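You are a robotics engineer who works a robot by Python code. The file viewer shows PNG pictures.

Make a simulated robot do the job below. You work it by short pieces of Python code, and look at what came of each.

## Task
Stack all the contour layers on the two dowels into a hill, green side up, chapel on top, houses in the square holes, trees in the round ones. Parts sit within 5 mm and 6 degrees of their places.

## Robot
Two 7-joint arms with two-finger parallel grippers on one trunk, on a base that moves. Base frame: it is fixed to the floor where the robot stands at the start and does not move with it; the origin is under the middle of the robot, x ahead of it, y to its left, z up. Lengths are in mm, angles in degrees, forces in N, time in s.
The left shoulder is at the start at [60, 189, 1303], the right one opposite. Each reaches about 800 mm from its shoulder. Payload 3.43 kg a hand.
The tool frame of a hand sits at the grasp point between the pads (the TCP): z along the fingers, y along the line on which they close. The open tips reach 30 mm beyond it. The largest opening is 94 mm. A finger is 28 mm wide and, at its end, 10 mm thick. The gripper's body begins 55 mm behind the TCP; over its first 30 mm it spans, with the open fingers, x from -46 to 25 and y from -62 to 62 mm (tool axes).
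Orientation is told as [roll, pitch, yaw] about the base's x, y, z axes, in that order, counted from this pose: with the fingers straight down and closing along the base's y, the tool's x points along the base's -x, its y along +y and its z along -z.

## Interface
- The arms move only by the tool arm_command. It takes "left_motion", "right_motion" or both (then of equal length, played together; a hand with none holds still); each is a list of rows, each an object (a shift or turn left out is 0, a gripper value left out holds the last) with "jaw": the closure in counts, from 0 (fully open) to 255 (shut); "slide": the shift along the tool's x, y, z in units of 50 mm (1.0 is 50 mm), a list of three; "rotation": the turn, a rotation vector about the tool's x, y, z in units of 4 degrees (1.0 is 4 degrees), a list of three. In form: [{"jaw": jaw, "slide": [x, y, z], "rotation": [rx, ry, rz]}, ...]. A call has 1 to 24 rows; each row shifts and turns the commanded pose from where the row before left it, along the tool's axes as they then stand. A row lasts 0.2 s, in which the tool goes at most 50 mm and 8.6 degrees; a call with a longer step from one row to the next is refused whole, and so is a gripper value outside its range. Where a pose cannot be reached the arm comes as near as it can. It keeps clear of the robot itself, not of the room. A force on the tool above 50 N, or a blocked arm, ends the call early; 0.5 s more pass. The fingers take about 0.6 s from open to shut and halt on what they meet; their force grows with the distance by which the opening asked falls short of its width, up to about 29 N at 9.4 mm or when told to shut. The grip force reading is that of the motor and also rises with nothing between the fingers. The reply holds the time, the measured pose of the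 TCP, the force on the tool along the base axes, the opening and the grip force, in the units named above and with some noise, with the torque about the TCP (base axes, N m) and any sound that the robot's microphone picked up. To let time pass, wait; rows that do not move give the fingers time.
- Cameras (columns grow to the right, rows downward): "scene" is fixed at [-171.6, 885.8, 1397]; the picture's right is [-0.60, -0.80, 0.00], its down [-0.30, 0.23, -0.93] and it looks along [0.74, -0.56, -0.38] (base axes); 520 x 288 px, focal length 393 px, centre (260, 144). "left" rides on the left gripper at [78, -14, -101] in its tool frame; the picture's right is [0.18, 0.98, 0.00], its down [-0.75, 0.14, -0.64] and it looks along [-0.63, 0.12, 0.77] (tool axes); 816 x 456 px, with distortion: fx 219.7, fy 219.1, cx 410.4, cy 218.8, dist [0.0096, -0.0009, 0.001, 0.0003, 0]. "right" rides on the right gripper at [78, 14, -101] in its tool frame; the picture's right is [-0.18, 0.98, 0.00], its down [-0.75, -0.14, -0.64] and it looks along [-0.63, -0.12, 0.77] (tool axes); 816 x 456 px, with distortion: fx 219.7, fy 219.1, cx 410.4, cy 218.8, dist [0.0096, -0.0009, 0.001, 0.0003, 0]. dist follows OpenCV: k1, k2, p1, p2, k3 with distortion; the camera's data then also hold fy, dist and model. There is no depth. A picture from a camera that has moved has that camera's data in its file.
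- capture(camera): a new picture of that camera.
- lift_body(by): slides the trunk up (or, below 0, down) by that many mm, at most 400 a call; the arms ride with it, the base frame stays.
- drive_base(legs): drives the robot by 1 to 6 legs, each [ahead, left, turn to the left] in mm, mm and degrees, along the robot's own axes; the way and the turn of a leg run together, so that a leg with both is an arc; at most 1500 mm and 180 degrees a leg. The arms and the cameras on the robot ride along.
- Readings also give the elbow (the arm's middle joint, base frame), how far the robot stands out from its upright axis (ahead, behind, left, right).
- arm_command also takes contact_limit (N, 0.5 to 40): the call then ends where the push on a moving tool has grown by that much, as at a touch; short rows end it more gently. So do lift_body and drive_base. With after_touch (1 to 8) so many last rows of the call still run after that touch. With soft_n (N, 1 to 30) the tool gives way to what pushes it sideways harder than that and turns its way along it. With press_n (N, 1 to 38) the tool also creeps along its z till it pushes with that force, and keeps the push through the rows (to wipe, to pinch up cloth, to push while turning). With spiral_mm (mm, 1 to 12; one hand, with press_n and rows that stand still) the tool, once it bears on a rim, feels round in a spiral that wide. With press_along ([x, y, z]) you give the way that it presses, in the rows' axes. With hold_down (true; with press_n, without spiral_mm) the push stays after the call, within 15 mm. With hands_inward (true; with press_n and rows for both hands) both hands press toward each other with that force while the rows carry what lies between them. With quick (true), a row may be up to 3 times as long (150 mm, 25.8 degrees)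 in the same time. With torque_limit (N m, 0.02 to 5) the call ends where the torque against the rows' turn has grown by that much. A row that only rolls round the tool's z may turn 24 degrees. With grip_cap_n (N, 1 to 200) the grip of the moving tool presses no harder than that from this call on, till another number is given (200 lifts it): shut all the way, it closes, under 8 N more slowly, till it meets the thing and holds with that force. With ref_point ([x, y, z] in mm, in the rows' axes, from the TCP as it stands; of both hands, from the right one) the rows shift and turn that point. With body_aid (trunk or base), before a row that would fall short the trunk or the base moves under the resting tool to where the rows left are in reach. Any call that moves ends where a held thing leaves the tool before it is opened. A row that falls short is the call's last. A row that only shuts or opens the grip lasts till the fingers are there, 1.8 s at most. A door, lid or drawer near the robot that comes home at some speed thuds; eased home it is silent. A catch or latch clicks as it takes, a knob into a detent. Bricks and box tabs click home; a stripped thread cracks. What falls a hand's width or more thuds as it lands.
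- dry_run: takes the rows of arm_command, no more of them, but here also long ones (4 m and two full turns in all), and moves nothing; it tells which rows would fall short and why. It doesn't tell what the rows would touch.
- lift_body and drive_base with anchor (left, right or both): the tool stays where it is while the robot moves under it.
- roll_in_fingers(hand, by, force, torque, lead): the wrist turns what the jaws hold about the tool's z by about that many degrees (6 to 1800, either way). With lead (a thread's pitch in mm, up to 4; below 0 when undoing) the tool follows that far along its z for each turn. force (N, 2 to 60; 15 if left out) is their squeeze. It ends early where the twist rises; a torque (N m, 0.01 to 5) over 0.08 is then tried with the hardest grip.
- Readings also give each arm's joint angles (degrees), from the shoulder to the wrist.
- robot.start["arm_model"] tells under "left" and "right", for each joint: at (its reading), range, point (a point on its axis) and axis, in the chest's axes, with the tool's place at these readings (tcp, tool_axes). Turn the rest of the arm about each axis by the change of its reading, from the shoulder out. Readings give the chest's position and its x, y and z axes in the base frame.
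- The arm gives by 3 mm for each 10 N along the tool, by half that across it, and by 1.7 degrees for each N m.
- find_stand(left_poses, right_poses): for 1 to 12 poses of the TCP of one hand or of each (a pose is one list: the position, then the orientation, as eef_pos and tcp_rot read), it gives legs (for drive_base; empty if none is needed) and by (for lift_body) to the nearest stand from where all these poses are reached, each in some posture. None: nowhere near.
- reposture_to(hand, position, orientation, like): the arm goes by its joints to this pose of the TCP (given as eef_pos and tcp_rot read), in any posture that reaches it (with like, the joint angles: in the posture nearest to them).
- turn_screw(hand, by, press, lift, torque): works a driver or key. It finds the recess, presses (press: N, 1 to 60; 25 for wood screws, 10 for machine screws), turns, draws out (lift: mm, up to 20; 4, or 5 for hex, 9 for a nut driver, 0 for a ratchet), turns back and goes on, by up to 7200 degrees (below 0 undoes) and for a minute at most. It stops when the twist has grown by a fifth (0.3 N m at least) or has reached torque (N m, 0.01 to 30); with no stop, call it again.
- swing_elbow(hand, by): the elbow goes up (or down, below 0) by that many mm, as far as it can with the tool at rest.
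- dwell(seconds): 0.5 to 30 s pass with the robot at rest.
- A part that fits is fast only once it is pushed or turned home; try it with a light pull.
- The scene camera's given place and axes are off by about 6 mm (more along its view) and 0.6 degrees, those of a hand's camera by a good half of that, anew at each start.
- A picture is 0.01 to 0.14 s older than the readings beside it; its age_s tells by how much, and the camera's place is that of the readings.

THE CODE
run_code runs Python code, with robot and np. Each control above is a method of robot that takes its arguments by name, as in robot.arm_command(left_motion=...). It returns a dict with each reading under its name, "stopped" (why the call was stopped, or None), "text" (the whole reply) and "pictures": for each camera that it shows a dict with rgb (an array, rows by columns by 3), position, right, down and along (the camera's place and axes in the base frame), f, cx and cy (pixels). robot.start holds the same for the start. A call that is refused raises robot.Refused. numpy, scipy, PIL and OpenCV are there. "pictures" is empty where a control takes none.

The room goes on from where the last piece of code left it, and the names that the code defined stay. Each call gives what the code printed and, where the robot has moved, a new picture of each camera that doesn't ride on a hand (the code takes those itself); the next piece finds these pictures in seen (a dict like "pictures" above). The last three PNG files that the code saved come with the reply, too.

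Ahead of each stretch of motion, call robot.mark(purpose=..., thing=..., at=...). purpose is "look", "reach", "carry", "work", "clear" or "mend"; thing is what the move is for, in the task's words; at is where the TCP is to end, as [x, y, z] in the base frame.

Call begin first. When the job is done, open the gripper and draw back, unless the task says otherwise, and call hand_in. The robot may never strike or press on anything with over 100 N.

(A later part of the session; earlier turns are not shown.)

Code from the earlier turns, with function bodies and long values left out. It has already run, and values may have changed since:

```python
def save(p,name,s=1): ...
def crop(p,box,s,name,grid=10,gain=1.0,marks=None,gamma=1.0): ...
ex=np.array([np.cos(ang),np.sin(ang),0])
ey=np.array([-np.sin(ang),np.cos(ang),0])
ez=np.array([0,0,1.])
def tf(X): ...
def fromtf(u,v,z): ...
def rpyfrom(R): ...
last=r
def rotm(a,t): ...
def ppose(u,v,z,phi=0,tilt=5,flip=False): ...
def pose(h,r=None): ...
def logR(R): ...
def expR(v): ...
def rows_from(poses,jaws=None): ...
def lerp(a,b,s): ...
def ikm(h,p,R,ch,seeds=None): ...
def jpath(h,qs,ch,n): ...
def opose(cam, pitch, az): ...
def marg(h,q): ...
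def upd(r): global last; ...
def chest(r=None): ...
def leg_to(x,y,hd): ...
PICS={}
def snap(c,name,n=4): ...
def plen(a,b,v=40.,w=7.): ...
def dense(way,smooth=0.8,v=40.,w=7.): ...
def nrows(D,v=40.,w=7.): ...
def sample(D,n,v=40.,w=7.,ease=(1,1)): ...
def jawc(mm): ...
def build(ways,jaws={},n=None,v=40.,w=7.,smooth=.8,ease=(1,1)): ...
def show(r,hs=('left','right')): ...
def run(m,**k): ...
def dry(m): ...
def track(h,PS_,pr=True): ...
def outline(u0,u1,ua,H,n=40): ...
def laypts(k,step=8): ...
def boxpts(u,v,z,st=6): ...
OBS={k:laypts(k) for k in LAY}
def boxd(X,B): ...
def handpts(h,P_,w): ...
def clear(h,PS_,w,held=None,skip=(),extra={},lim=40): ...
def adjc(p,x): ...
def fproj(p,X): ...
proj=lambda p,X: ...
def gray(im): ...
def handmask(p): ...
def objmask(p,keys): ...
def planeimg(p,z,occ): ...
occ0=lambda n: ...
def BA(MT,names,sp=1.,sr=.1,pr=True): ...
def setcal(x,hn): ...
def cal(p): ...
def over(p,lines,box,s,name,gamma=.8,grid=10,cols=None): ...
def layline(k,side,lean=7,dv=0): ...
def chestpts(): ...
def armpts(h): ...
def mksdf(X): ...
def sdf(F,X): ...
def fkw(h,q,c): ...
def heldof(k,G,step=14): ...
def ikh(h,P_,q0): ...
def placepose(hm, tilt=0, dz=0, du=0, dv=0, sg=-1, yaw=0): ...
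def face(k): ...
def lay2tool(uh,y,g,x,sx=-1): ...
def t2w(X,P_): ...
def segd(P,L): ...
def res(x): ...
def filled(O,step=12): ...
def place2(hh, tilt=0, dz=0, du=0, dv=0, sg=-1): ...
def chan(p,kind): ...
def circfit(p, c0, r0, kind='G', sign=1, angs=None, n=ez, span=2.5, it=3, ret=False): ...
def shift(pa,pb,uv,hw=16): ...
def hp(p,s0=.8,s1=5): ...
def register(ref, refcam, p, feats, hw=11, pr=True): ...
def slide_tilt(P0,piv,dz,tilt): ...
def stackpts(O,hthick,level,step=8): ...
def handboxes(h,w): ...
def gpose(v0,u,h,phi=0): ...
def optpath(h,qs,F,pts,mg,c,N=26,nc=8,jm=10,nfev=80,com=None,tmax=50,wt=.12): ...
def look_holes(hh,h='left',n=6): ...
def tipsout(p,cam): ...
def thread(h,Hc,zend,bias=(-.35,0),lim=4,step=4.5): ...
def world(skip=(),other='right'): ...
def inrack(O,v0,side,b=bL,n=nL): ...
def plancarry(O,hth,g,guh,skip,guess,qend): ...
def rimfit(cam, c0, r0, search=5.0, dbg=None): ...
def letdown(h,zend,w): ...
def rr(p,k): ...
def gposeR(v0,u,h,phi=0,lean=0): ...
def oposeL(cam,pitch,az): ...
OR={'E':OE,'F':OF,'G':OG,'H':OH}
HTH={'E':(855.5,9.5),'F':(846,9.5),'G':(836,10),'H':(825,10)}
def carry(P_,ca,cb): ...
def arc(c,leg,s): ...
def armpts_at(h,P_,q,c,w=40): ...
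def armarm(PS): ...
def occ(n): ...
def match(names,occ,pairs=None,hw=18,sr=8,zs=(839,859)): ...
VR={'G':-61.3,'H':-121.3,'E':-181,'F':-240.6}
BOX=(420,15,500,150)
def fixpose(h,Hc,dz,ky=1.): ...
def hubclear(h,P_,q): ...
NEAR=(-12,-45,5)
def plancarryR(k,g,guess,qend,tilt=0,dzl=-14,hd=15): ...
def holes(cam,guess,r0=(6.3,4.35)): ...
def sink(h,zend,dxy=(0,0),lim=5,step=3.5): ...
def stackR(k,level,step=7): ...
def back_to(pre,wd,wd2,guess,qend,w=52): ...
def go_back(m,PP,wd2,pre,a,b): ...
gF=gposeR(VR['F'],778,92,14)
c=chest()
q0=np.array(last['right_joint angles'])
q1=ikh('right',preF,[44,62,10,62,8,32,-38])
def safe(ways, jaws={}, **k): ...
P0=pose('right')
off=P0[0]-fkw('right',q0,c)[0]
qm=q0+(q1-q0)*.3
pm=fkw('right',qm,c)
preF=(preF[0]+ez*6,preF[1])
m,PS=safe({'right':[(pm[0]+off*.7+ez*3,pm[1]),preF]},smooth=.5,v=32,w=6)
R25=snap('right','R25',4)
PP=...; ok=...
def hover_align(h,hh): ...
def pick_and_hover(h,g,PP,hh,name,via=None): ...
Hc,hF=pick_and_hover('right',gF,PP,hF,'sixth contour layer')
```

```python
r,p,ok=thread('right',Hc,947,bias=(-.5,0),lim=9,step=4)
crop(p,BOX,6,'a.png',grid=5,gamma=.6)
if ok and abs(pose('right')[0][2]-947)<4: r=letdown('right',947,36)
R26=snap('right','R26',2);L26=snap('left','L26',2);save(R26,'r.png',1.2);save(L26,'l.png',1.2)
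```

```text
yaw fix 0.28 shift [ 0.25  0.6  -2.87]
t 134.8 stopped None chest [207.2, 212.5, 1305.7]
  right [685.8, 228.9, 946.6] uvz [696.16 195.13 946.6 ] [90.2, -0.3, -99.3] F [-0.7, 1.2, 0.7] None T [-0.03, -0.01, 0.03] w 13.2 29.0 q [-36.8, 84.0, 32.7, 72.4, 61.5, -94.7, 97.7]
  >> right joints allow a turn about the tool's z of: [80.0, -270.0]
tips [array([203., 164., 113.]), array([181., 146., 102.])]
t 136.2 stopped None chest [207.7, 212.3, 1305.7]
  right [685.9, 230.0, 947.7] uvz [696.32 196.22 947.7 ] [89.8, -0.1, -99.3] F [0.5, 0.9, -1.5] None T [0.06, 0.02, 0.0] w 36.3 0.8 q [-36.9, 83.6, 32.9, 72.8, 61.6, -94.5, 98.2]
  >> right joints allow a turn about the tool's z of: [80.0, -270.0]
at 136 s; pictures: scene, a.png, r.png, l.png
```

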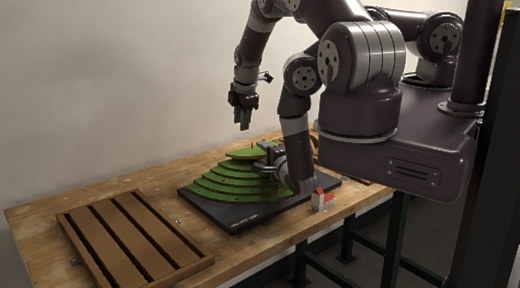

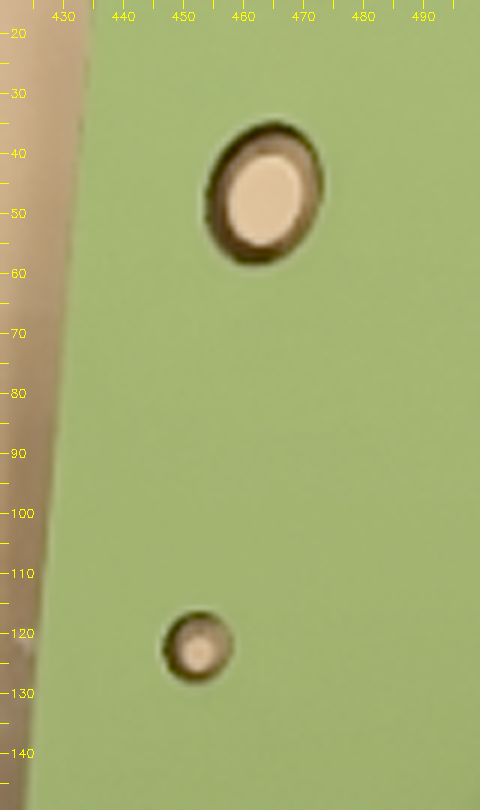

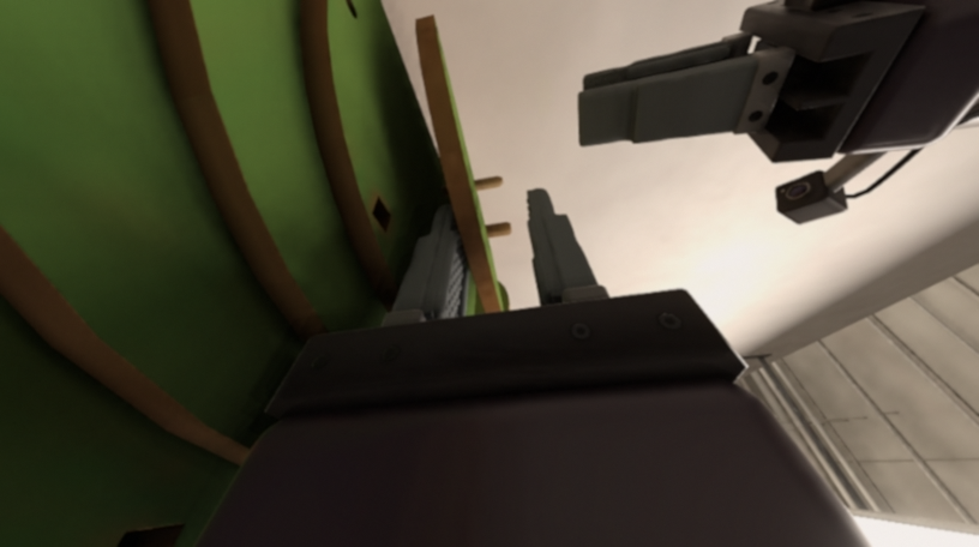

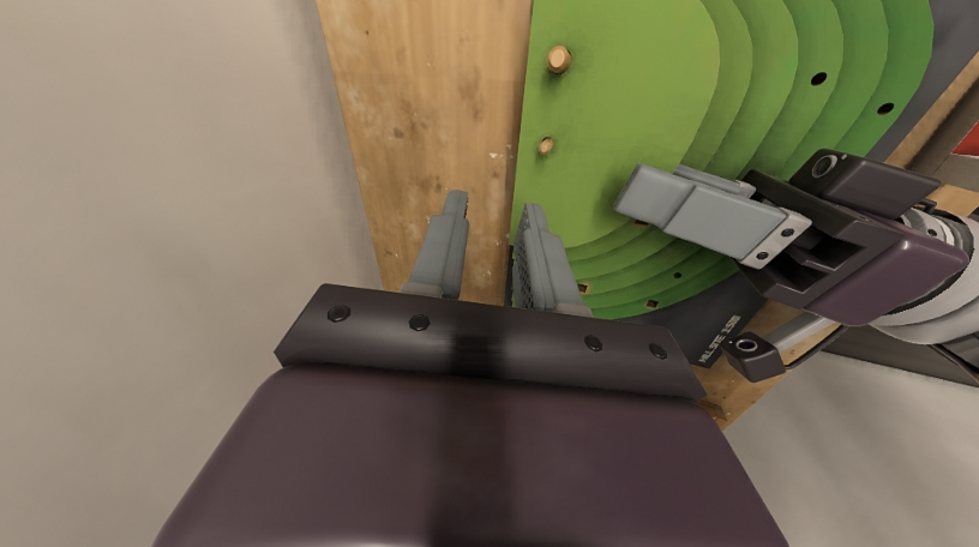

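```python
OBS['hill6']=stackR('F',6,5);del OBS['F']
for k,u,h,phi,tl,dz in [('G',797,75,8,0,-9),('G',797,75,8,3,-11),('G',808,76,0,3,-11),('G',790,73,12,3,-11),('H',801,53,0,5,-7),('H',801,52,0,4,-6),('H',798,52,4,5,-7)]:
    g=gposeR(VR[k],u,h,phi);hh=(inrack(np.array([HTH[k],(HTH[k][0]-48,HTH[k][1])]),VR[k],0,ez,ey)-g[0])@g[1]
    low=place2(hh,tl,dz,sg=1);q=ikh('right',low,[-30,70,58,55,60,-90,95])
    print(k,u,phi,tl,ikh('right',g,[28,70,15,60,0,30,-15]).round(0),tf(low[0]).round(0),q.round(0),hubclear('right',low,q))
    clear('right',[low],13.3,skip=['chapel'],extra={'hill7':stackR('G',7,4)} if k=='H' else {},lim=14)
```

```text
G 797 8 0 [ 24.  64.  20.  68.   4.  20. -15.] [[714. 167. 949.]] [-28.  73.  59.  53.  49. -93.  94.] (np.float64(11.3), np.float64(13.4))
right {('hill3', 'hand'): (12.3, 0.0, 'body'), ('hill4', 'hand'): (2.3, 0.0, 'body'), ('hill5', 'hand'): (7.8, 0.0, 'body'), ('hill6', 'hand'): (6.8, 0.0, 'f2b')}
G 797 8 3 [ 24.  64.  20.  68.   4.  20. -15.] [[714. 167. 951.]] [-28.  70.  60.  56.  49. -91.  94.] (np.float64(23.2), np.float64(21.9))
right {('hill4', 'hand'): (6.6, 0.0, 'body'), ('hill5', 'hand'): (9.9, 0.0, 'body'), ('hill6', 'hand'): (8.1, 0.0, 'f2b')}
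G 808 0 3 [ 23.  72.  12.  59.  -0.  37. -10.] [[713. 156. 951.]] [-21.  68.  63.  58.  34. -95.  95.] (np.float64(19.5), np.float64(20.4))
right {('hill4', 'hand'): (6.8, 0.0, 'body'), ('hill5', 'hand'): (10.4, 0.0, 'body'), ('hill6', 'hand'): (8.3, 0.0, 'f2b')}
G 790 12 3 [ 24.  61.  23.  72.  11.  13. -23.] [[716. 174. 951.]] [-31.  71.  57.  54.  56. -88.  91.] (np.float64(23.2), np.float64(29.7))
right {('hill4', 'hand'): (6.3, 0.0, 'body'), ('hill5', 'hand'): (8.1, 0.0, 'body'), ('hill6', 'hand'): (7.9, 0.0, 'f2b')}
H 801 0 5 [ 30.  78.  10.  53.  -0.  38. -17.] [[736. 152. 955.]] [-17.  66.  62.  59.  30. -91.  94.] (np.float64(38.6), np.float64(42.9))
right {('dowels', 'hand'): (8.5, 0.0, 'f1'), ('hill4', 'hand'): (13.3, 0.0, 'body'), ('hill5', 'hand'): (2.3, 0.0, 'body'), ('hill6', 'hand'): (12.4, 0.0, 'f2b'), ('hill7', 'hand'): (2.5, 0.0, 'f2b')}
H 801 0 4 [ 30.  78.  10.  53.  -0.  38. -17.] [[737. 152. 955.]] [-17.  67.  62.  58.  30. -92.  93.] (np.float64(36.0), np.float64(41.5))
right {('dowels', 'hand'): (7.7, 0.0, 'f2'), ('hill4', 'hand'): (12.4, 0.0, 'body'), ('hill5', 'hand'): (1.4, 0.0, 'body'), ('hill6', 'hand'): (12.7, 0.0, 'f2b'), ('hill7', 'hand'): (2.7, 0.0, 'f2b')}
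H 798 4 5 [ 30.  74.  14.  58.   2.  30. -20.] [[737. 155. 955.]] [-21.  67.  61.  58.  37. -89.  93.] (np.float64(40.8), np.float64(43.2))
right {('dowels', 'hand'): (7.1, 0.0, 'f2'), ('hill4', 'hand'): (12.8, 0.0, 'body'), ('hill5', 'hand'): (2.4, 0.0, 'body'), ('hill6', 'hand'): (12.4, 0.0, 'f2b'), ('hill7', 'hand'): (2.4, 0.0, 'f2b')}
at 136 s; pictures: none, as the robot has not moved
```

```python
def go_back(m,PP,wd2,pre,a,b):
    robot.mark(purpose='clear',thing=a,at=list(wd2[0]));r=run(m)
    if r['stopped'] is None:
        robot.mark(purpose='reach',thing=b,at=list(pre[0]))
        m,PS=safe({'right':PP[1:]},{'right':jawc(38)},smooth=.3,v=40,w=7.)
        if m:r=run(m)
gG=gposeR(VR['G'],806,76,1);preG=(gG[0]+ez*52,gG[1])
P0=pose('right');wd=(P0[0]+fromtf(-38,6,0),rotm(ez,np.radians(1))@P0[1]);wd2=(P0[0]+fromtf(-44,-2,24),rotm(ez,np.radians(3))@P0[1])
m,PP,ok=back_to(preG,wd,wd2,[[-20,50,58,80,45,-85,85],[2,36,52,92,12,-52,55],[16,45,32,80,0,-2,15]],[24,64,12,62,0,38,-10],w=37)
if ok:
    go_back(m,PP,wd2,preG,'sixth contour layer','seventh contour layer');print(tf(preG[0]),rpyfrom(preG[1]))
    R27=snap('right','R27',4);L27=snap('left','L27',4);S27=snap('scene','S27',4);save(L27,'l.png',1.2);crop(S27,(170,120,350,240),6,'s.png')
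    over(cal(R27),[inrack(OR[k],VR[k],s,ez,ey) for k in 'GH' for s in(-5,5)],(230,0,600,240),3.5,'a.png')
```

```text
[[-43.  76.  40.  80.  66. -97. 105. 652. 194. 972.  31.]
 [-31.  60.  48.  91.  45. -90.  91. 677. 167. 991.  43.]
 [-16.  48.  50.  97.  26. -77.  73. 703. 137. 994.  43.]
 [ -3.  42.  47.  99.  12. -58.  56. 728. 104. 991.  46.]
 [  7.  41.  40.  96.   4. -35.  40. 750.  66. 987.  44.]
 [ 13.  44.  32.  90.   0. -11.  25. 771.  26. 985.  49.]
 [ 18.  51.  23.  80.   0.  13.   7. 789. -18. 986.  56.]
 [ 23.  63.  13.  66.   0.  37. -11. 806. -61. 987.  55.]]
every row is in reach
hub [(np.float64(16.0), np.float64(29.2)), (np.float64(16.6), np.float64(28.8)), (np.float64(20.3), np.float64(27.6)), (np.float64(28.8), np.float64(26.4)), (np.float64(41.5), np.float64(29.0)), (np.float64(52.9), np.float64(36.6))]
right {('hill2', 'hand'): (20.9, 2.0, 'body'), ('hill3', 'hand'): (10.9, 2.0, 'body'), ('hill4', 'hand'): (4.8, 0.0, 'body'), ('hill5', 'hand'): (3.4, 2.0, 'f2b'), ('hill6', 'hand'): (-0.7, 2.0, 'f2')}
right {('G', 'hand'): (28.3, 20.0, 'f2'), ('dowels', 'hand'): (22.4, 10.5, 'f1'), ('chapel', 'hand'): (24.1, 0.0, 'wrist2'), ('hill4', 'hand'): (38.2, 0.0, 'f2b'), ('hill5', 'hand'): (31.2, 0.0, 'f2b'), ('hill6', 'hand'): (27.2, 0.0, 'f2')}
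t 137.7 stopped None chest [207.5, 211.9, 1303.5]
  right [641.5, 226.8, 971.5] uvz [651.81 195.19 971.5 ] [90.0, -0.1, -96.7] F [0.8, 0.1, -1.3] None T [0.01, 0.01, 0.03] w 35.6 0.0 q [-43.5, 78.1, 35.5, 83.9, 66.3, -97.2, 105.9]
  >> right joints allow a turn about the tool's z of: [70.0, -280.0]
t 143.5 stopped None chest [208.0, 211.6, 1306.4]
  right [808.2, -22.0, 986.3] uvz [806.16 -61.45 986.3 ] [0.1, -1.4, 2.9] F [0.1, 0.1, -0.1] None T [-0.03, -0.04, -0.03] w 36.8 0.0 q [22.9, 61.8, 13.8, 66.9, 0.4, 36.0, -11.1]
  >> right joints allow a turn about the tool's z of: [180.0, -160.0]
[[806.  -61.3 987. ]] [ 0.  -1.   2.8]
at 143 s; pictures: scene, l.png, s.png, a.png
```

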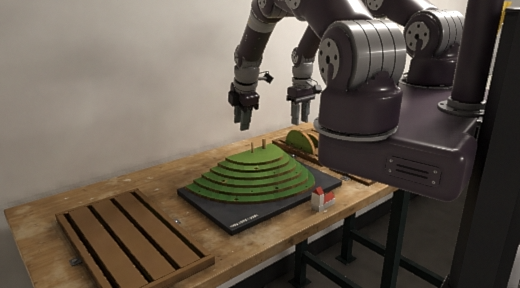

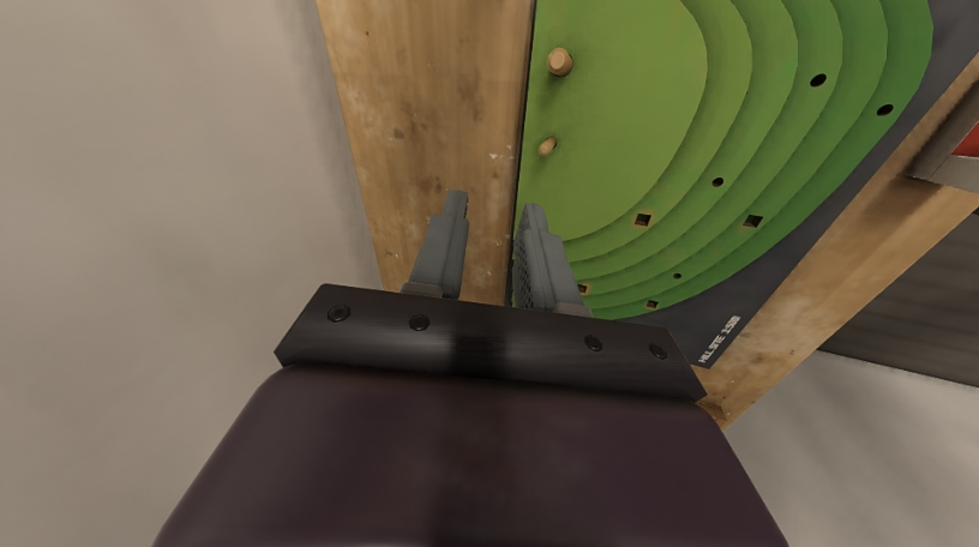

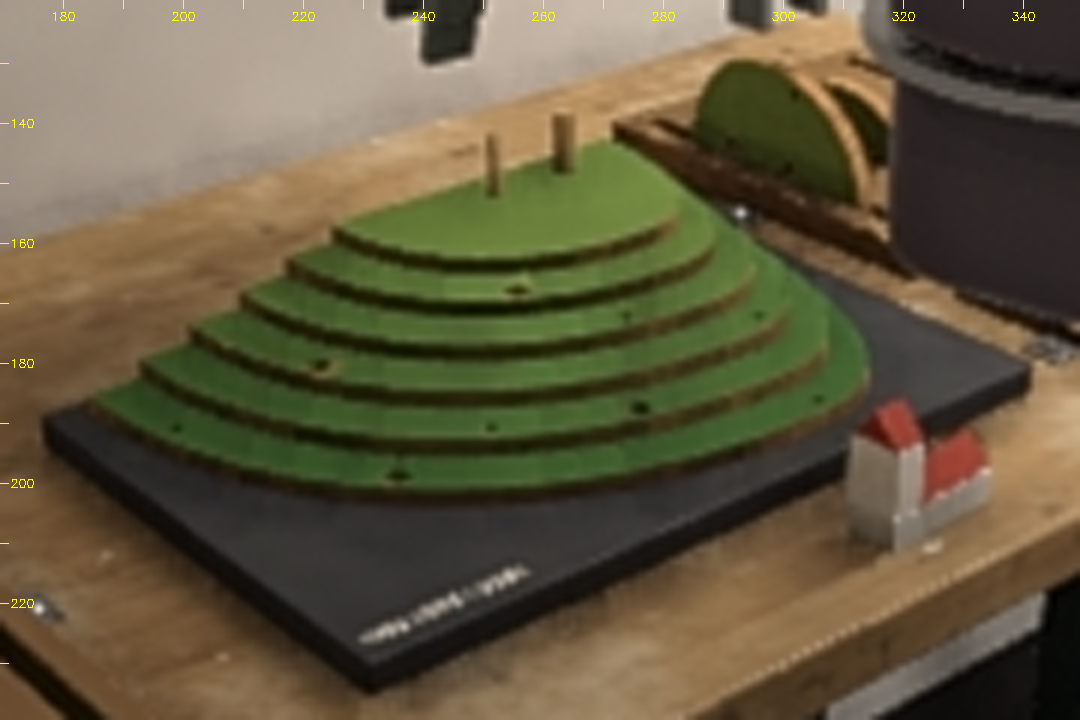

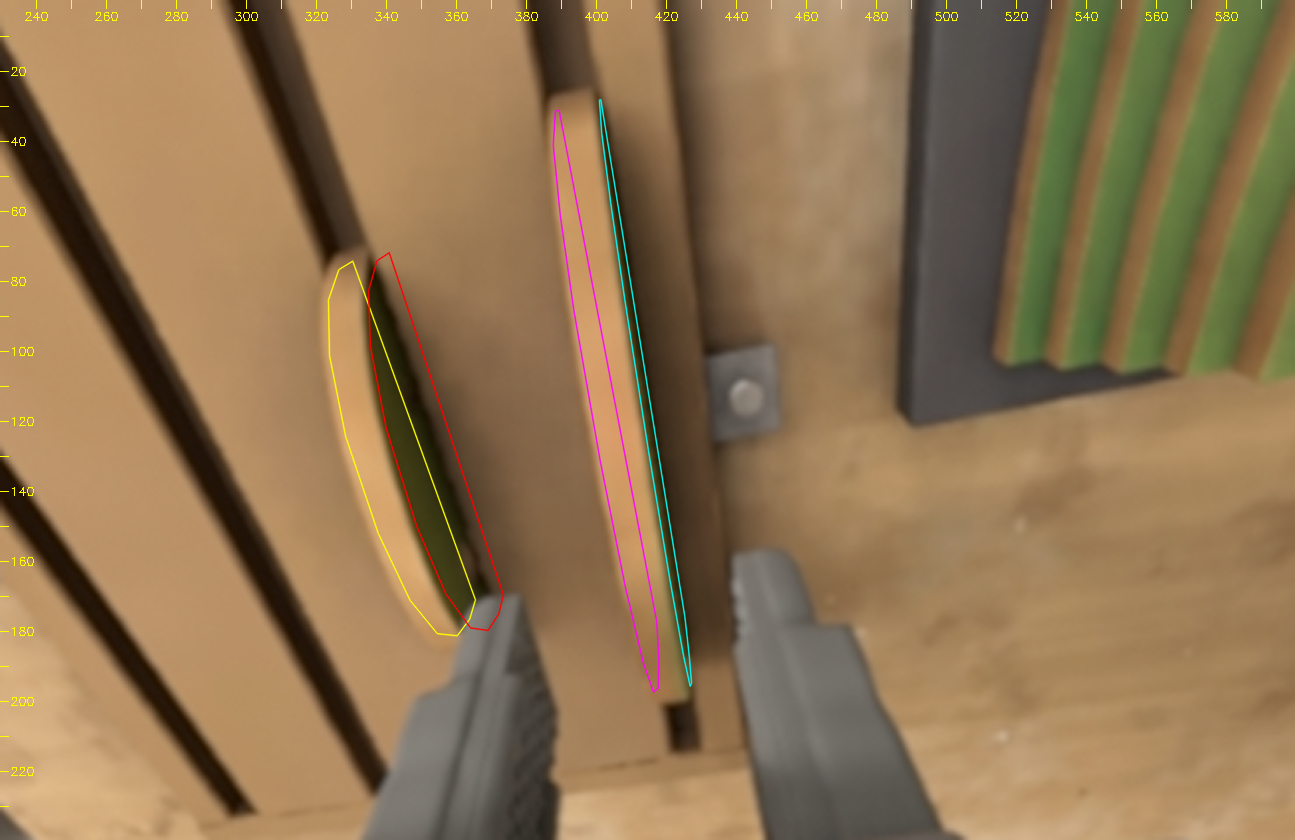

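```python
import inspect, types
names=[k for k,v in globals().items() if isinstance(v,types.FunctionType)]
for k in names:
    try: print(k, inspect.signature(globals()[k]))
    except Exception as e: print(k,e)
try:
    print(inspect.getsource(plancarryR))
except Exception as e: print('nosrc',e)
print(OBS.keys())
show()
```

```text
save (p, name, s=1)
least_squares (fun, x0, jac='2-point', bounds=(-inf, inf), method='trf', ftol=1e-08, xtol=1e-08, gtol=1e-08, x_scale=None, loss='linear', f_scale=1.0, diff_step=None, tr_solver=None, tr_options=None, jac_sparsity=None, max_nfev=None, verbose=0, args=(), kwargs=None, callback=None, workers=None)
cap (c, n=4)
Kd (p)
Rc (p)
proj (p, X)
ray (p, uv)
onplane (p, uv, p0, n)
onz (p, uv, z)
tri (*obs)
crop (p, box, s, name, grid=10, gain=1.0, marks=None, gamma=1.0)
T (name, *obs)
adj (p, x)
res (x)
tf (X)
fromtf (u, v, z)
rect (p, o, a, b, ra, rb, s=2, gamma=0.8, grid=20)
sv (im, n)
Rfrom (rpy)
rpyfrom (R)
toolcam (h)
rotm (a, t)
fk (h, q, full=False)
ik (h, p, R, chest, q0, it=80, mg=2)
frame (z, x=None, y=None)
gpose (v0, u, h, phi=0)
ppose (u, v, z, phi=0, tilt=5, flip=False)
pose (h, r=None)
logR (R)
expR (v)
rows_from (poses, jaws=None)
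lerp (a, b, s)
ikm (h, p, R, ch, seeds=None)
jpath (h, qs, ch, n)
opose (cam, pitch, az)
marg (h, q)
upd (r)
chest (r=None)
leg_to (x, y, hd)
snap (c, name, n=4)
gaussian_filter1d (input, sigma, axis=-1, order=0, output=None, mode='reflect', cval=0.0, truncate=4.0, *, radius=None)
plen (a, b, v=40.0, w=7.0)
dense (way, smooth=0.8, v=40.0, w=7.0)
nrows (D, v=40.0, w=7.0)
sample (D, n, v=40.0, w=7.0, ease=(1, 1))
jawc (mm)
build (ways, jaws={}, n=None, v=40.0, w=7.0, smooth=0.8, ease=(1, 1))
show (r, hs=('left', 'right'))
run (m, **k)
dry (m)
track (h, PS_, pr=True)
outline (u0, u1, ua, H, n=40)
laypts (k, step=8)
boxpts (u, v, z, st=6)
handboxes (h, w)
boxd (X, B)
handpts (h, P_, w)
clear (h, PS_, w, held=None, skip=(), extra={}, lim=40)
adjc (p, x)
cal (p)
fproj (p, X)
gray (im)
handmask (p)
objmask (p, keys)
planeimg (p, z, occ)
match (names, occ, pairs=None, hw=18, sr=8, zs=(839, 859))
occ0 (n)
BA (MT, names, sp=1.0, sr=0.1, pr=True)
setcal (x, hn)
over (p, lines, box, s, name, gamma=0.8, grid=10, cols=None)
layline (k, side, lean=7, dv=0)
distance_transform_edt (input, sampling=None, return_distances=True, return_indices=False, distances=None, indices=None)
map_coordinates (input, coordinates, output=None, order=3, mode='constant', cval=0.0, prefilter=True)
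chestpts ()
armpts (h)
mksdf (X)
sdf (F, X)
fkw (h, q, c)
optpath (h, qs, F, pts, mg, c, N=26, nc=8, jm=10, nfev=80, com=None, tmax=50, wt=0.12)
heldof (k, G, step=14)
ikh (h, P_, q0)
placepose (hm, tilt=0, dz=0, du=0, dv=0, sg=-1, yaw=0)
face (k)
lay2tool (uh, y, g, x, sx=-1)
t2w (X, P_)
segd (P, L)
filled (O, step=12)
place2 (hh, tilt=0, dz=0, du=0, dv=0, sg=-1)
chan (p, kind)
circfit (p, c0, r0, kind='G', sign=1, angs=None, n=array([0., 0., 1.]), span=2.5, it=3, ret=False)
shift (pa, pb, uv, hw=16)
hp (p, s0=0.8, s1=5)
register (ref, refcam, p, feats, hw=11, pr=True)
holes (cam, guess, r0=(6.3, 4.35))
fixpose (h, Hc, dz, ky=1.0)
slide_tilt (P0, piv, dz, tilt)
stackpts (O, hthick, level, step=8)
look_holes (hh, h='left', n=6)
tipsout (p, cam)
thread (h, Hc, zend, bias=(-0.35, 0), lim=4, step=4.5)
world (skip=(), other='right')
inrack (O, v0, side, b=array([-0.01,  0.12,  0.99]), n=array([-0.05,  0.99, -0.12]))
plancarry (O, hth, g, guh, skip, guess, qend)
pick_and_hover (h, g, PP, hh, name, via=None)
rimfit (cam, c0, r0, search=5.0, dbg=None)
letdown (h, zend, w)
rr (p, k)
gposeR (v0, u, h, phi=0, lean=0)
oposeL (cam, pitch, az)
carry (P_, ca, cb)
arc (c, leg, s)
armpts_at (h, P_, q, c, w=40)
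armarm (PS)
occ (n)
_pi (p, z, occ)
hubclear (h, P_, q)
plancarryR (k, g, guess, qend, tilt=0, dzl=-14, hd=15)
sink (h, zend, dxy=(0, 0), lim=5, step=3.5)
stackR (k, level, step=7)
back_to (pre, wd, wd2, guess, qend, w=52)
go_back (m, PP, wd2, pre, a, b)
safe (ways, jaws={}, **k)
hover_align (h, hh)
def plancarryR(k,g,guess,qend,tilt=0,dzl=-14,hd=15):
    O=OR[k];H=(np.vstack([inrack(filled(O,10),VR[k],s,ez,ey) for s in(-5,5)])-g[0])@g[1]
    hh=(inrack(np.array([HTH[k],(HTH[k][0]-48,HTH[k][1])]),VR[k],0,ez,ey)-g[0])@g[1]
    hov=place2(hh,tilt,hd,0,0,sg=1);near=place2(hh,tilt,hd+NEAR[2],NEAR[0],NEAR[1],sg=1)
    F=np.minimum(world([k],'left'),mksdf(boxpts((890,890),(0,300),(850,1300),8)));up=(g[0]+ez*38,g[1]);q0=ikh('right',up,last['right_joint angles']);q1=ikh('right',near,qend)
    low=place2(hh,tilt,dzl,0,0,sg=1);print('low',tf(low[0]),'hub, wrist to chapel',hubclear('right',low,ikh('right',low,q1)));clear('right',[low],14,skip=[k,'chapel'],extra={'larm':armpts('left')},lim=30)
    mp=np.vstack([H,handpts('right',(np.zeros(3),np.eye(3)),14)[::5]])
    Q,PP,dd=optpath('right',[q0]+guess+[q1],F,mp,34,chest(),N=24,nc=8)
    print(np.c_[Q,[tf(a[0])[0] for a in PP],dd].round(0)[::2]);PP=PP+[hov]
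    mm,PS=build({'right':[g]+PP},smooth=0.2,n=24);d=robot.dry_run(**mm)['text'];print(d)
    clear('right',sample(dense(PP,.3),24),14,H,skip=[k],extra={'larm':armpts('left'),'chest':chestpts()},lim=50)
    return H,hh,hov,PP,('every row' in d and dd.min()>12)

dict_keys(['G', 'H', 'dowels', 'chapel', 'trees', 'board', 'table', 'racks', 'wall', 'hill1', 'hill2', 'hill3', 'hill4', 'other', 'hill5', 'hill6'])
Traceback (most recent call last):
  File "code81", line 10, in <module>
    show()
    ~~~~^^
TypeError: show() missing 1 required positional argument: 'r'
at 143 s; pictures: none, as the robot has not moved
```

```python
print(HTH,NEAR,VR)
for k in 'FGH': print(k,OR[k].min(0),OR[k].max(0))
```

```text
{'E': (855.5, 9.5), 'F': (846, 9.5), 'G': (836, 10), 'H': (825, 10)} (-12, -45, 5) {'G': -61.3, 'H': -121.3, 'E': -181, 'F': -240.6}
F [711. -13.] [888.  95.]
G [731. -13.] [870.  70.]
H [750. -13.] [850.  43.]
at 143 s; pictures: none, as the robot has not moved
```

```python
save(PICS['S27'],'s.png',2);save(PICS['L27'],'l.png',1.5) if False else None
crop(PICS['L27'],(150,0,750,456),2,'l.png',grid=20,gamma=.7)
crop(PICS['R27'],(0,0,816,456),1,'r.png',grid=20,gamma=.7)
guess=[[20,48,24,80,0,10,8],[12,36,42,92,3,-28,42],[0,38,54,90,18,-62,68],[-10,50,60,76,30,-82,85]];qend=[-20,68,62,58,34,-95,95]
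HG,hG,hov,PP,ok=plancarryR('G',gG,guess,qend,tilt=3,dzl=-11)
print(ok,hG,tf(hov[0]))
```

```text
low [[713.15 158.48 950.75]] hub, wrist to chapel (np.float64(20.2), np.float64(20.0))
right {('dowels', 'hand'): (29.2, 0.0, 'f1'), ('hill2', 'hand'): (26.8, 0.0, 'body'), ('hill3', 'hand'): (16.8, 0.0, 'body'), ('hill4', 'hand'): (6.7, 0.0, 'body'), ('hill5', 'hand'): (10.4, 0.0, 'body'), ('hill6', 'hand'): (7.9, 0.0, 'f2b')}
[[  23.   65.   13.   65.    0.   36.  -11.  806.  -61.  973.   24.]
 [  22.   56.   18.   74.    1.   23.    1.  806.  -52.  992.   34.]
 [  21.   49.   24.   80.   -0.   10.   13.  806.  -42. 1003.   40.]
 [  20.   44.   30.   85.   -0.   -5.   24.  803.  -33. 1011.   42.]
 [  18.   39.   36.   89.    1.  -20.   33.  797.  -24. 1016.   35.]
 [  16.   37.   42.   92.    4.  -35.   42.  790.  -11. 1020.   34.]
 [  13.   37.   48.   92.    7.  -49.   51.  782.    7. 1023.   35.]
 [   8.   38.   52.   91.   12.  -61.   60.  775.   27. 1024.   34.]
 [   3.   41.   56.   88.   16.  -72.   70.  767.   49. 1023.   36.]
 [  -2.   44.   60.   83.   20.  -82.   79.  755.   71. 1018.   34.]
 [  -7.   49.   65.   77.   24.  -90.   87.  737.   88. 1007.   32.]
 [ -11.   55.   68.   70.   27.  -97.   94.  714.  105.  991.   21.]]
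every row is in reach
right {('dowels', 'hand'): (30.7, 24.0, 'f2'), ('chapel', 'hand'): (37.9, 24.0, 'wrist2'), ('table', 'held'): (44.1, 0.0), ('racks', 'held'): (23.0, 0.0), ('hill3', 'hand'): (42.7, 24.0, 'body'), ('hill4', 'hand'): (32.7, 24.0, 'body'), ('hill5', 'hand'): (24.3, 24.0, 'body'), ('hill6', 'hand'): (33.8, 24.0, 'f2b'), ('larm', 'hand'): (36.0, 24.0, 'f1'), ('board', 'held'): (44.9, 7.0), ('hill1', 'held'): (42.3, 9.0), ('hill2', 'held'): (36.6, 10.5), ('hill3', 'held'): (34.1, 11.5), ('hill4', 'held'): (32.3, 12.0), ('hill5', 'held'): (33.6, 13.5), ('hill6', 'held'): (33.2, 14.0), ('dowels', 'held'): (14.2, 24.0), ('larm', 'held'): (21.3, 22.0)}
True [[-28.84   0.    66.51]
 [ 19.15  -0.    65.68]] [[713.15 158.48 976.75]]
at 143 s; pictures: scene, s.png, l.png, r.png
```

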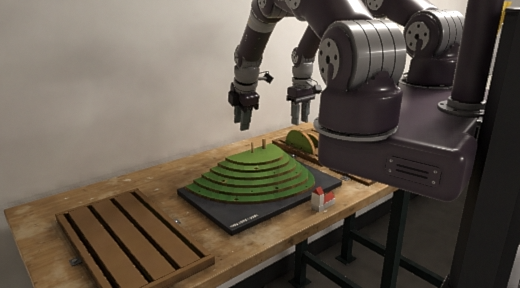

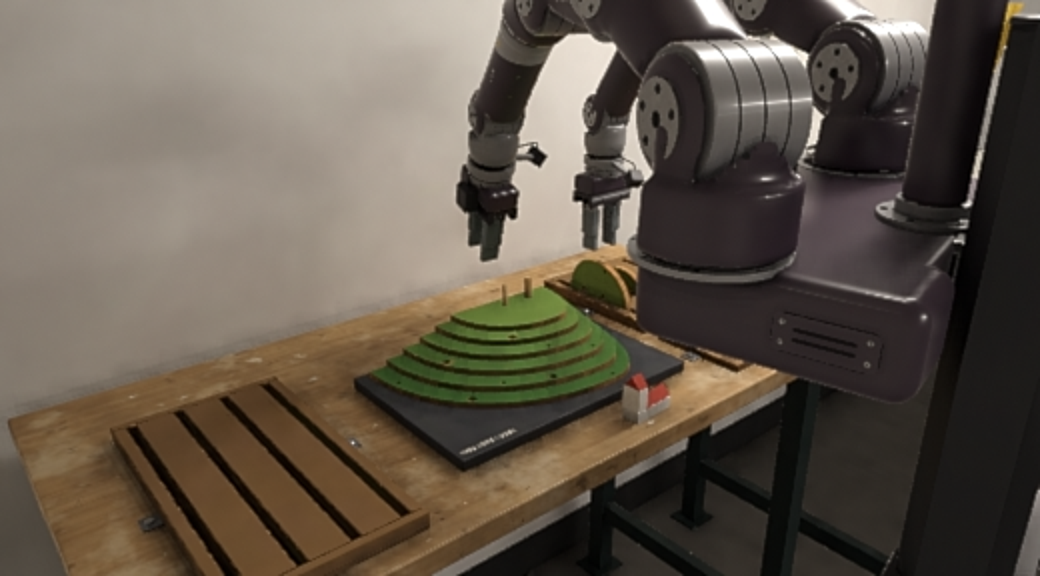

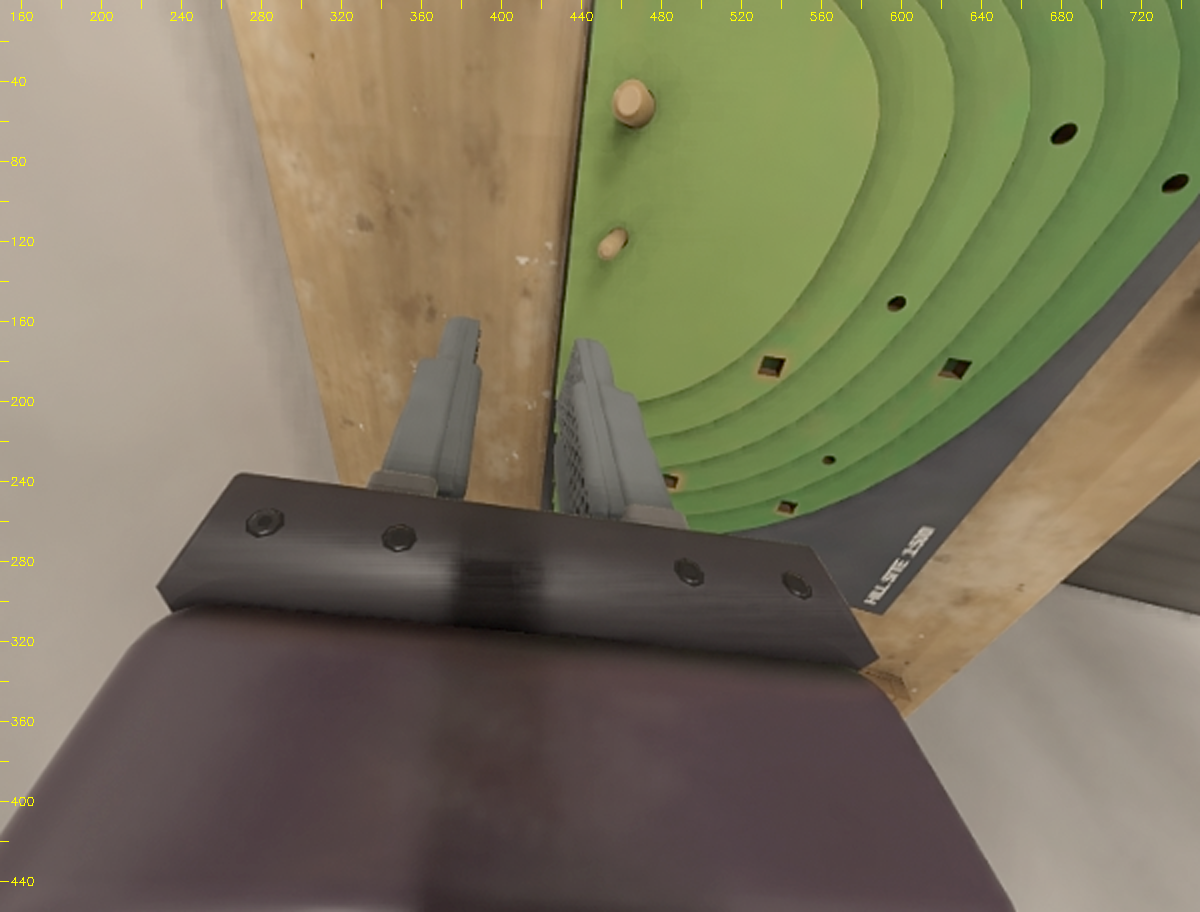

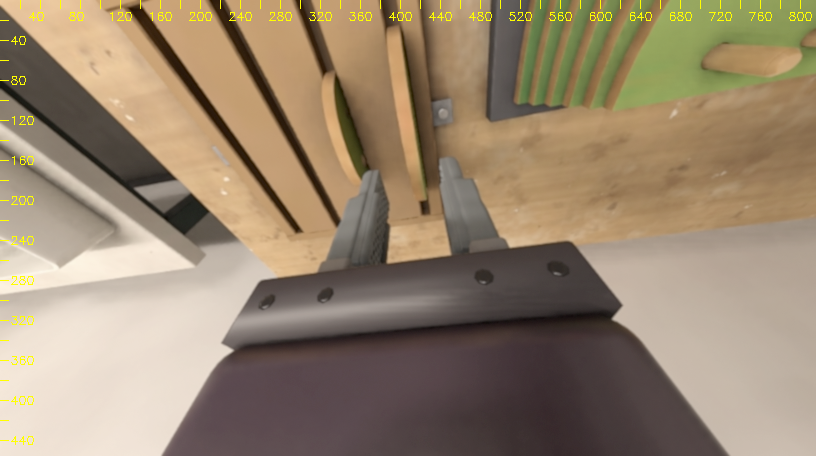

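```python
Hc,hG=pick_and_hover('right',gG,PP,hG,'seventh contour layer')
print(Hc)
```

```text
t 144.9 stopped None chest [207.7, 211.7, 1306.4]
  right [808.5, -22.3, 937.8] uvz [806.45 -61.77 937.8 ] [-0.2, -0.6, 2.8] F [-1.0, -0.4, 1.4] None T [-0.04, 0.04, -0.11] w 8.9 29.6 q [22.7, 70.2, 13.5, 60.7, -0.3, 34.8, -10.1]
  >> right joints allow a turn about the tool's z of: [180.0, -160.0]
planned [[806.  -61.3 935. ]]
None
at 145 s; pictures: scene
```

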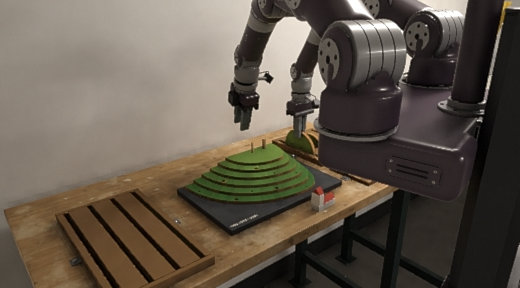

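```python
p=snap('right','R28',4);crop(p,(280,0,560,260),4,'a.png',grid=10,gamma=.7)
pl=snap('left','L28',4);crop(pl,(0,0,816,456),1,'b.png',grid=20,gamma=.7)
ps=snap('scene','S28',6);crop(ps,(270,90,340,170),10,'c.png',grid=5,gamma=.7)
print(last['text'])
```

```text
time: 144.9
left_eef_pos: [773.9, 247.3, 1039.4]
left_tcp_rot: [-18.9, 3.3, 83.0]
left_force: [0.5, -0.1, -0.2]
left_wrist_torque: [-0.02, -0.02, -0.02]
left_grip_width: 30.1
left_finger_force: 0.0
left_joint angles: [-31.3, 55.0, 24.6, 53.3, 0.3, 27.9, 99.5]
left_elbow: [493.6, 329.2, 1392.5]
right_eef_pos: [808.5, -22.3, 937.8]
right_tcp_rot: [-0.2, -0.6, 2.8]
right_force: [-1.0, -0.4, 1.4]
right_wrist_torque: [-0.04, 0.04, -0.11]
right_grip_width: 8.9
right_finger_force: 29.6
right_joint angles: [22.7, 70.2, 13.5, 60.7, -0.3, 34.8, -10.1]
right_elbow: [620.7, 7.0, 1343.9]
right joints allow a turn about the tool's z of: [180.0, -160.0]
trunk travel left (down, up): [-878.0, 112.0]
robot x, y, heading: [204.6, 213.2, 15.2]
stands out: [596.0, 265.0, 277.0, 435.0]
chest position: [207.7, 211.7, 1306.4]
chest axes: [[0.9655, 0.2604, -0.0023], [-0.2604, 0.9655, 0.0014], [0.0025, -0.0007, 1.0]]
at 145 s; pictures: a.png, b.png, c.png
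```

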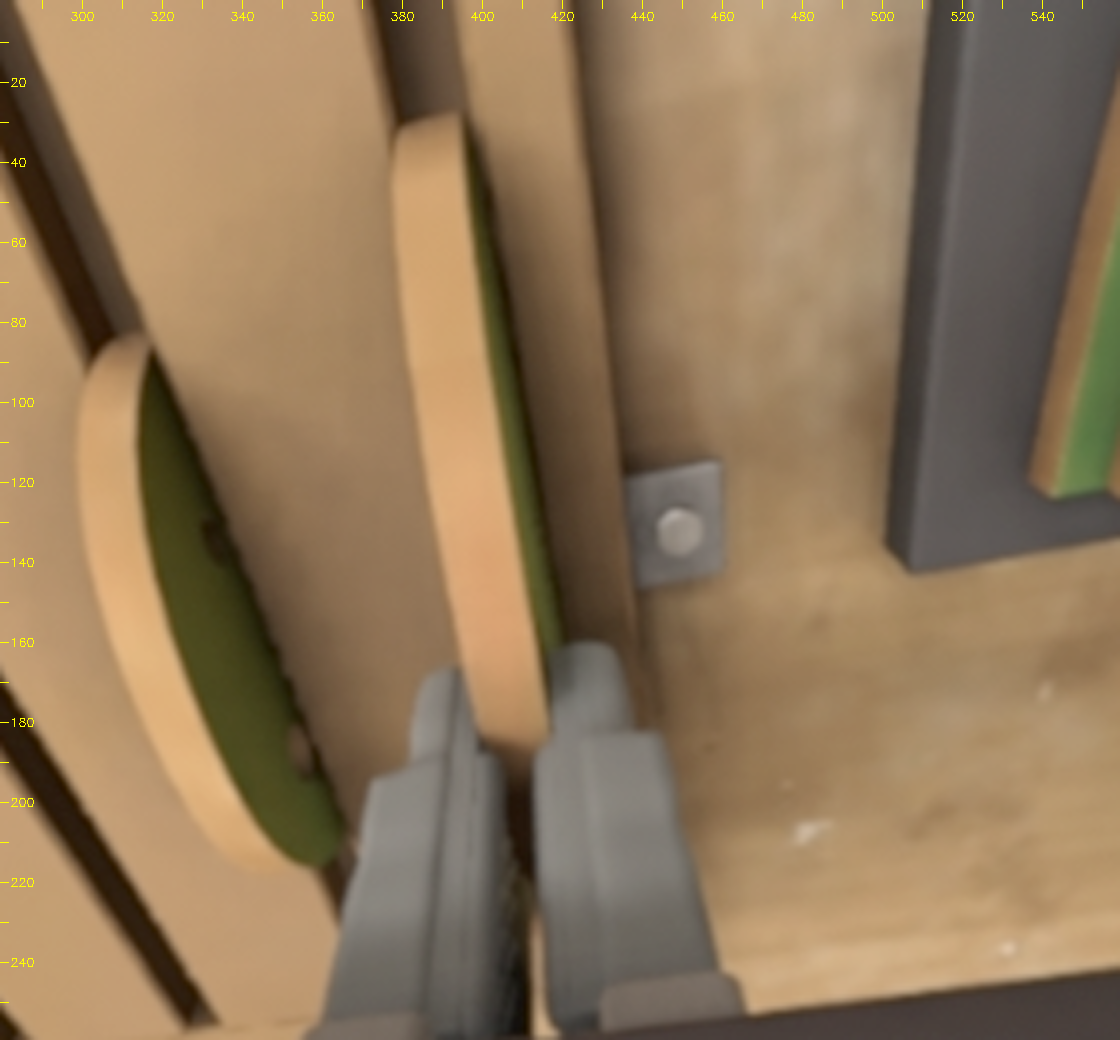

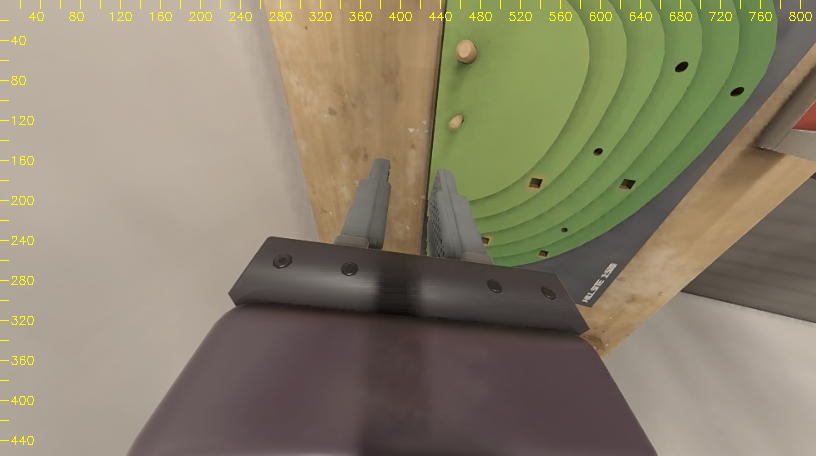

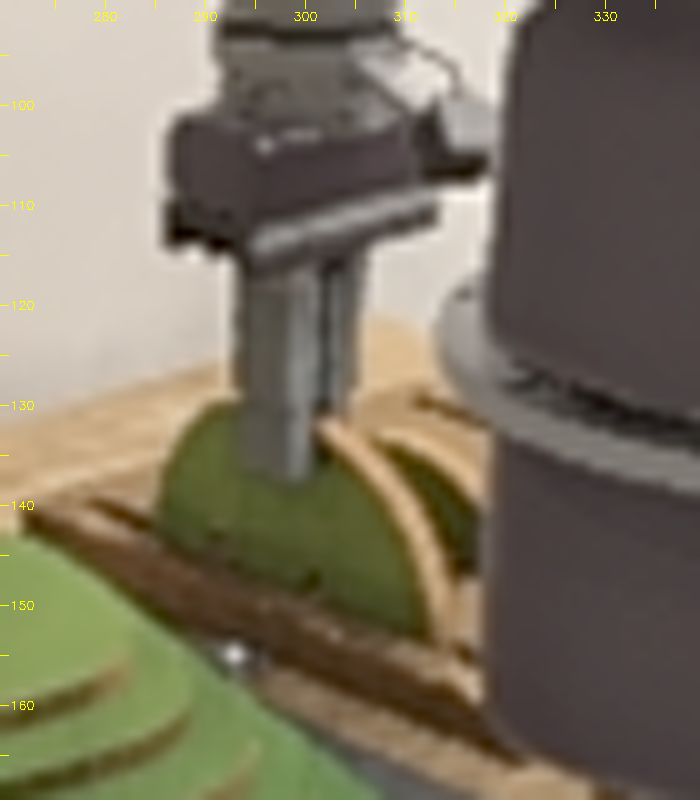

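```python
def carry_hover(h,PP,hh,name):
    robot.mark(purpose='carry',thing=name,at=list(PP[-1][0]))
    m,PS=safe({h:PP},smooth=.3,v=43,w=7.5)
    if not m:return None,hh
    print(len(m[h+'_motion']));r=run(m);print(tf(PP[-1][0]),rpyfrom(PP[-1][1]))
    if r['stopped'] or np.linalg.norm(pose(h)[0]-PP[-1][0])>10:return None,hh
    return hover_align(h,hh)
gA=pose('right')
hG=(inrack(np.array([HTH['G'],(HTH['G'][0]-48,HTH['G'][1])]),VR['G']-.4,0,ez,ey)-gA[0])@gA[1];print(hG)
hG[:,1]=0
hov=place2(hG,3,15,0,0,sg=1);PP2=PP[:-1]+[hov]
print(tf(hov[0]),tf(PP[-1][0]))
Hc,hG=carry_hover('right',PP2,hG,'seventh contour layer')
```

```text
[[-28.83   0.31  69.11]
 [ 19.16   0.31  68.6 ]]
[[710.35 158.06 976.9 ]] [[713.15 158.48 976.75]]
21
t 150.1 stopped None chest [207.2, 213.3, 1308.9]
  right [702.9, 192.1, 974.7] uvz [711.44 157.53 974.7 ] [87.2, -0.1, -88.1] F [-0.4, -0.2, -0.1] None T [-0.02, 0.0, 0.0] w 8.4 28.6 q [-22.1, 67.6, 53.9, 72.7, 35.9, -98.9, 98.2]
  >> right joints allow a turn about the tool's z of: [80.0, -270.0]
[[710.35 158.06 976.9 ]] [ 87.    -0.03 -88.29]
reg 14 [-0.63 -0.14  0.95  0.03  0.03  0.03] rms px 0.096
holes top z 976.5 expected 974.4 r [6.32, 4.31] fit [0.13, 0.1] offset thick [ 1.47 -1.76] thin [ 1.64 -1.76]
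holes in tool [[-30.3, 0.1, 69.4], [17.7, 0.2, 69.2]]
yaw fix 0.2 shift [-1.56  1.76 -9.2 ]
t 151.4 stopped None chest [207.2, 213.2, 1308.9]
  right [698.9, 193.2, 966.1] uvz [707.5  158.83 966.1 ] [87.2, -0.1, -88.1] F [-0.3, 0.5, -0.8] None T [-0.02, 0.02, 0.0] w 8.4 29.2 q [-22.8, 69.7, 53.6, 71.0, 36.6, -98.8, 98.3]
  >> right joints allow a turn about the tool's z of: [80.0, -270.0]
reg 15 [-0.52 -0.43  0.91  0.   -0.    0.04] rms px 0.108
holes top z 967.6 expected 965.9 r [6.28, 4.28] fit [0.13, 0.08] offset thick [-1.23 -0.43] thin [-0.97 -0.43]
at 151 s; pictures: scene, a.png, h.png, b.png
```

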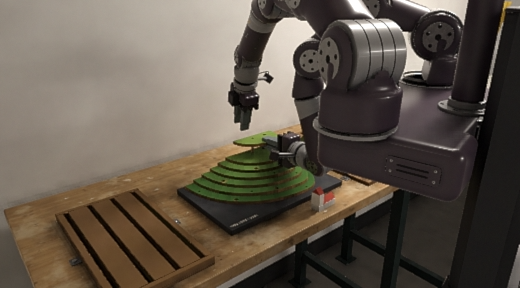

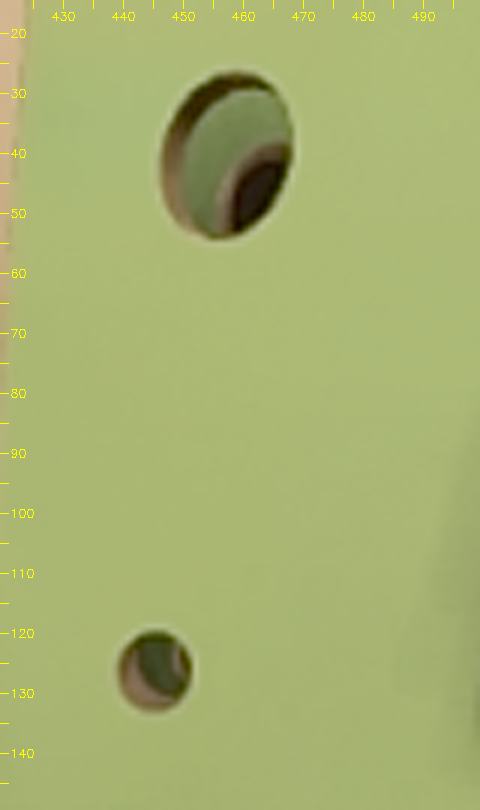

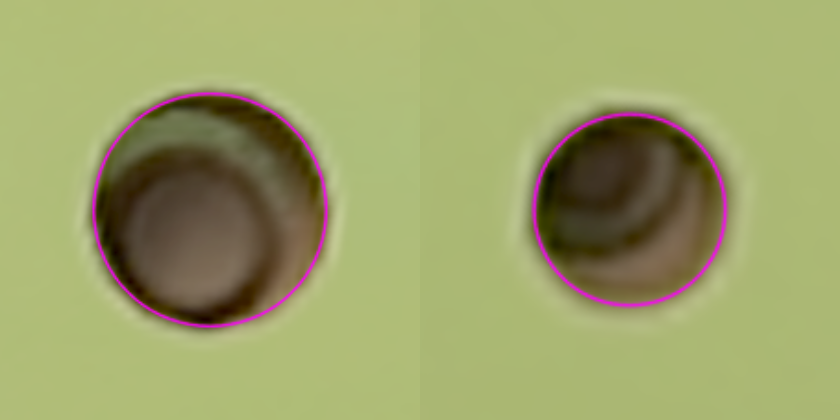

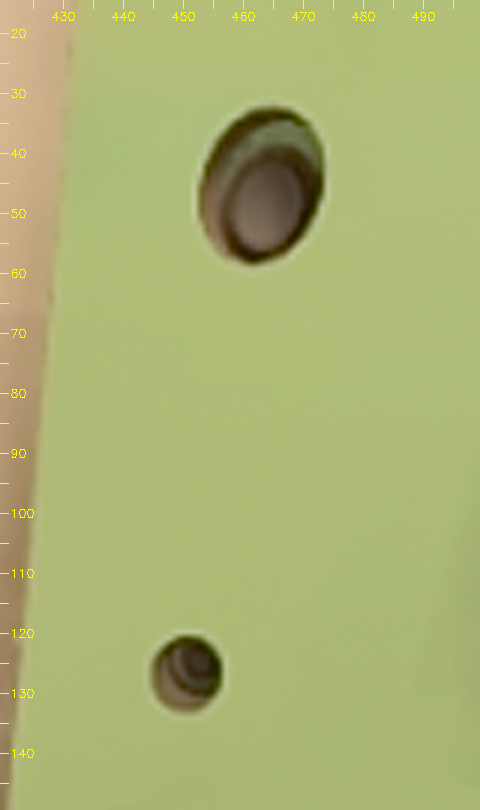

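```python
r,p,ok=thread('right',Hc,949.5,bias=(-.15,0),lim=9,step=4)
crop(p,BOX,6,'a.png',grid=5,gamma=.6);print(ok)
clear('right',[pose('right')],10,skip=['G'],lim=25)
```

```text
yaw fix 0.3 shift [ 1.1   0.43 -1.34]
t 152.9 stopped None chest [207.3, 213.1, 1308.9]
  right [700.6, 195.1, 949.0] uvz [709.29 160.64 949.  ] [87.2, -0.2, -87.8] F [0.5, -1.3, -0.3] None T [0.0, -0.06, -0.08] w 8.4 28.6 q [-22.5, 73.8, 52.4, 67.5, 35.9, -98.4, 97.9]
  >> right joints allow a turn about the tool's z of: [80.0, -270.0]
tips [array([207., 166., 115.]), array([178., 142.,  97.])]
True
right {('chapel', 'hand'): (9.2, 0.0, 'wrist2'), ('hill2', 'hand'): (24.7, 0.0, 'body'), ('hill3', 'hand'): (14.8, 0.0, 'body'), ('hill4', 'hand'): (4.8, 0.0, 'body'), ('hill5', 'hand'): (14.0, 0.0, 'body'), ('hill6', 'hand'): (8.0, 0.0, 'f2b')}
at 153 s; pictures: scene, a.png
```

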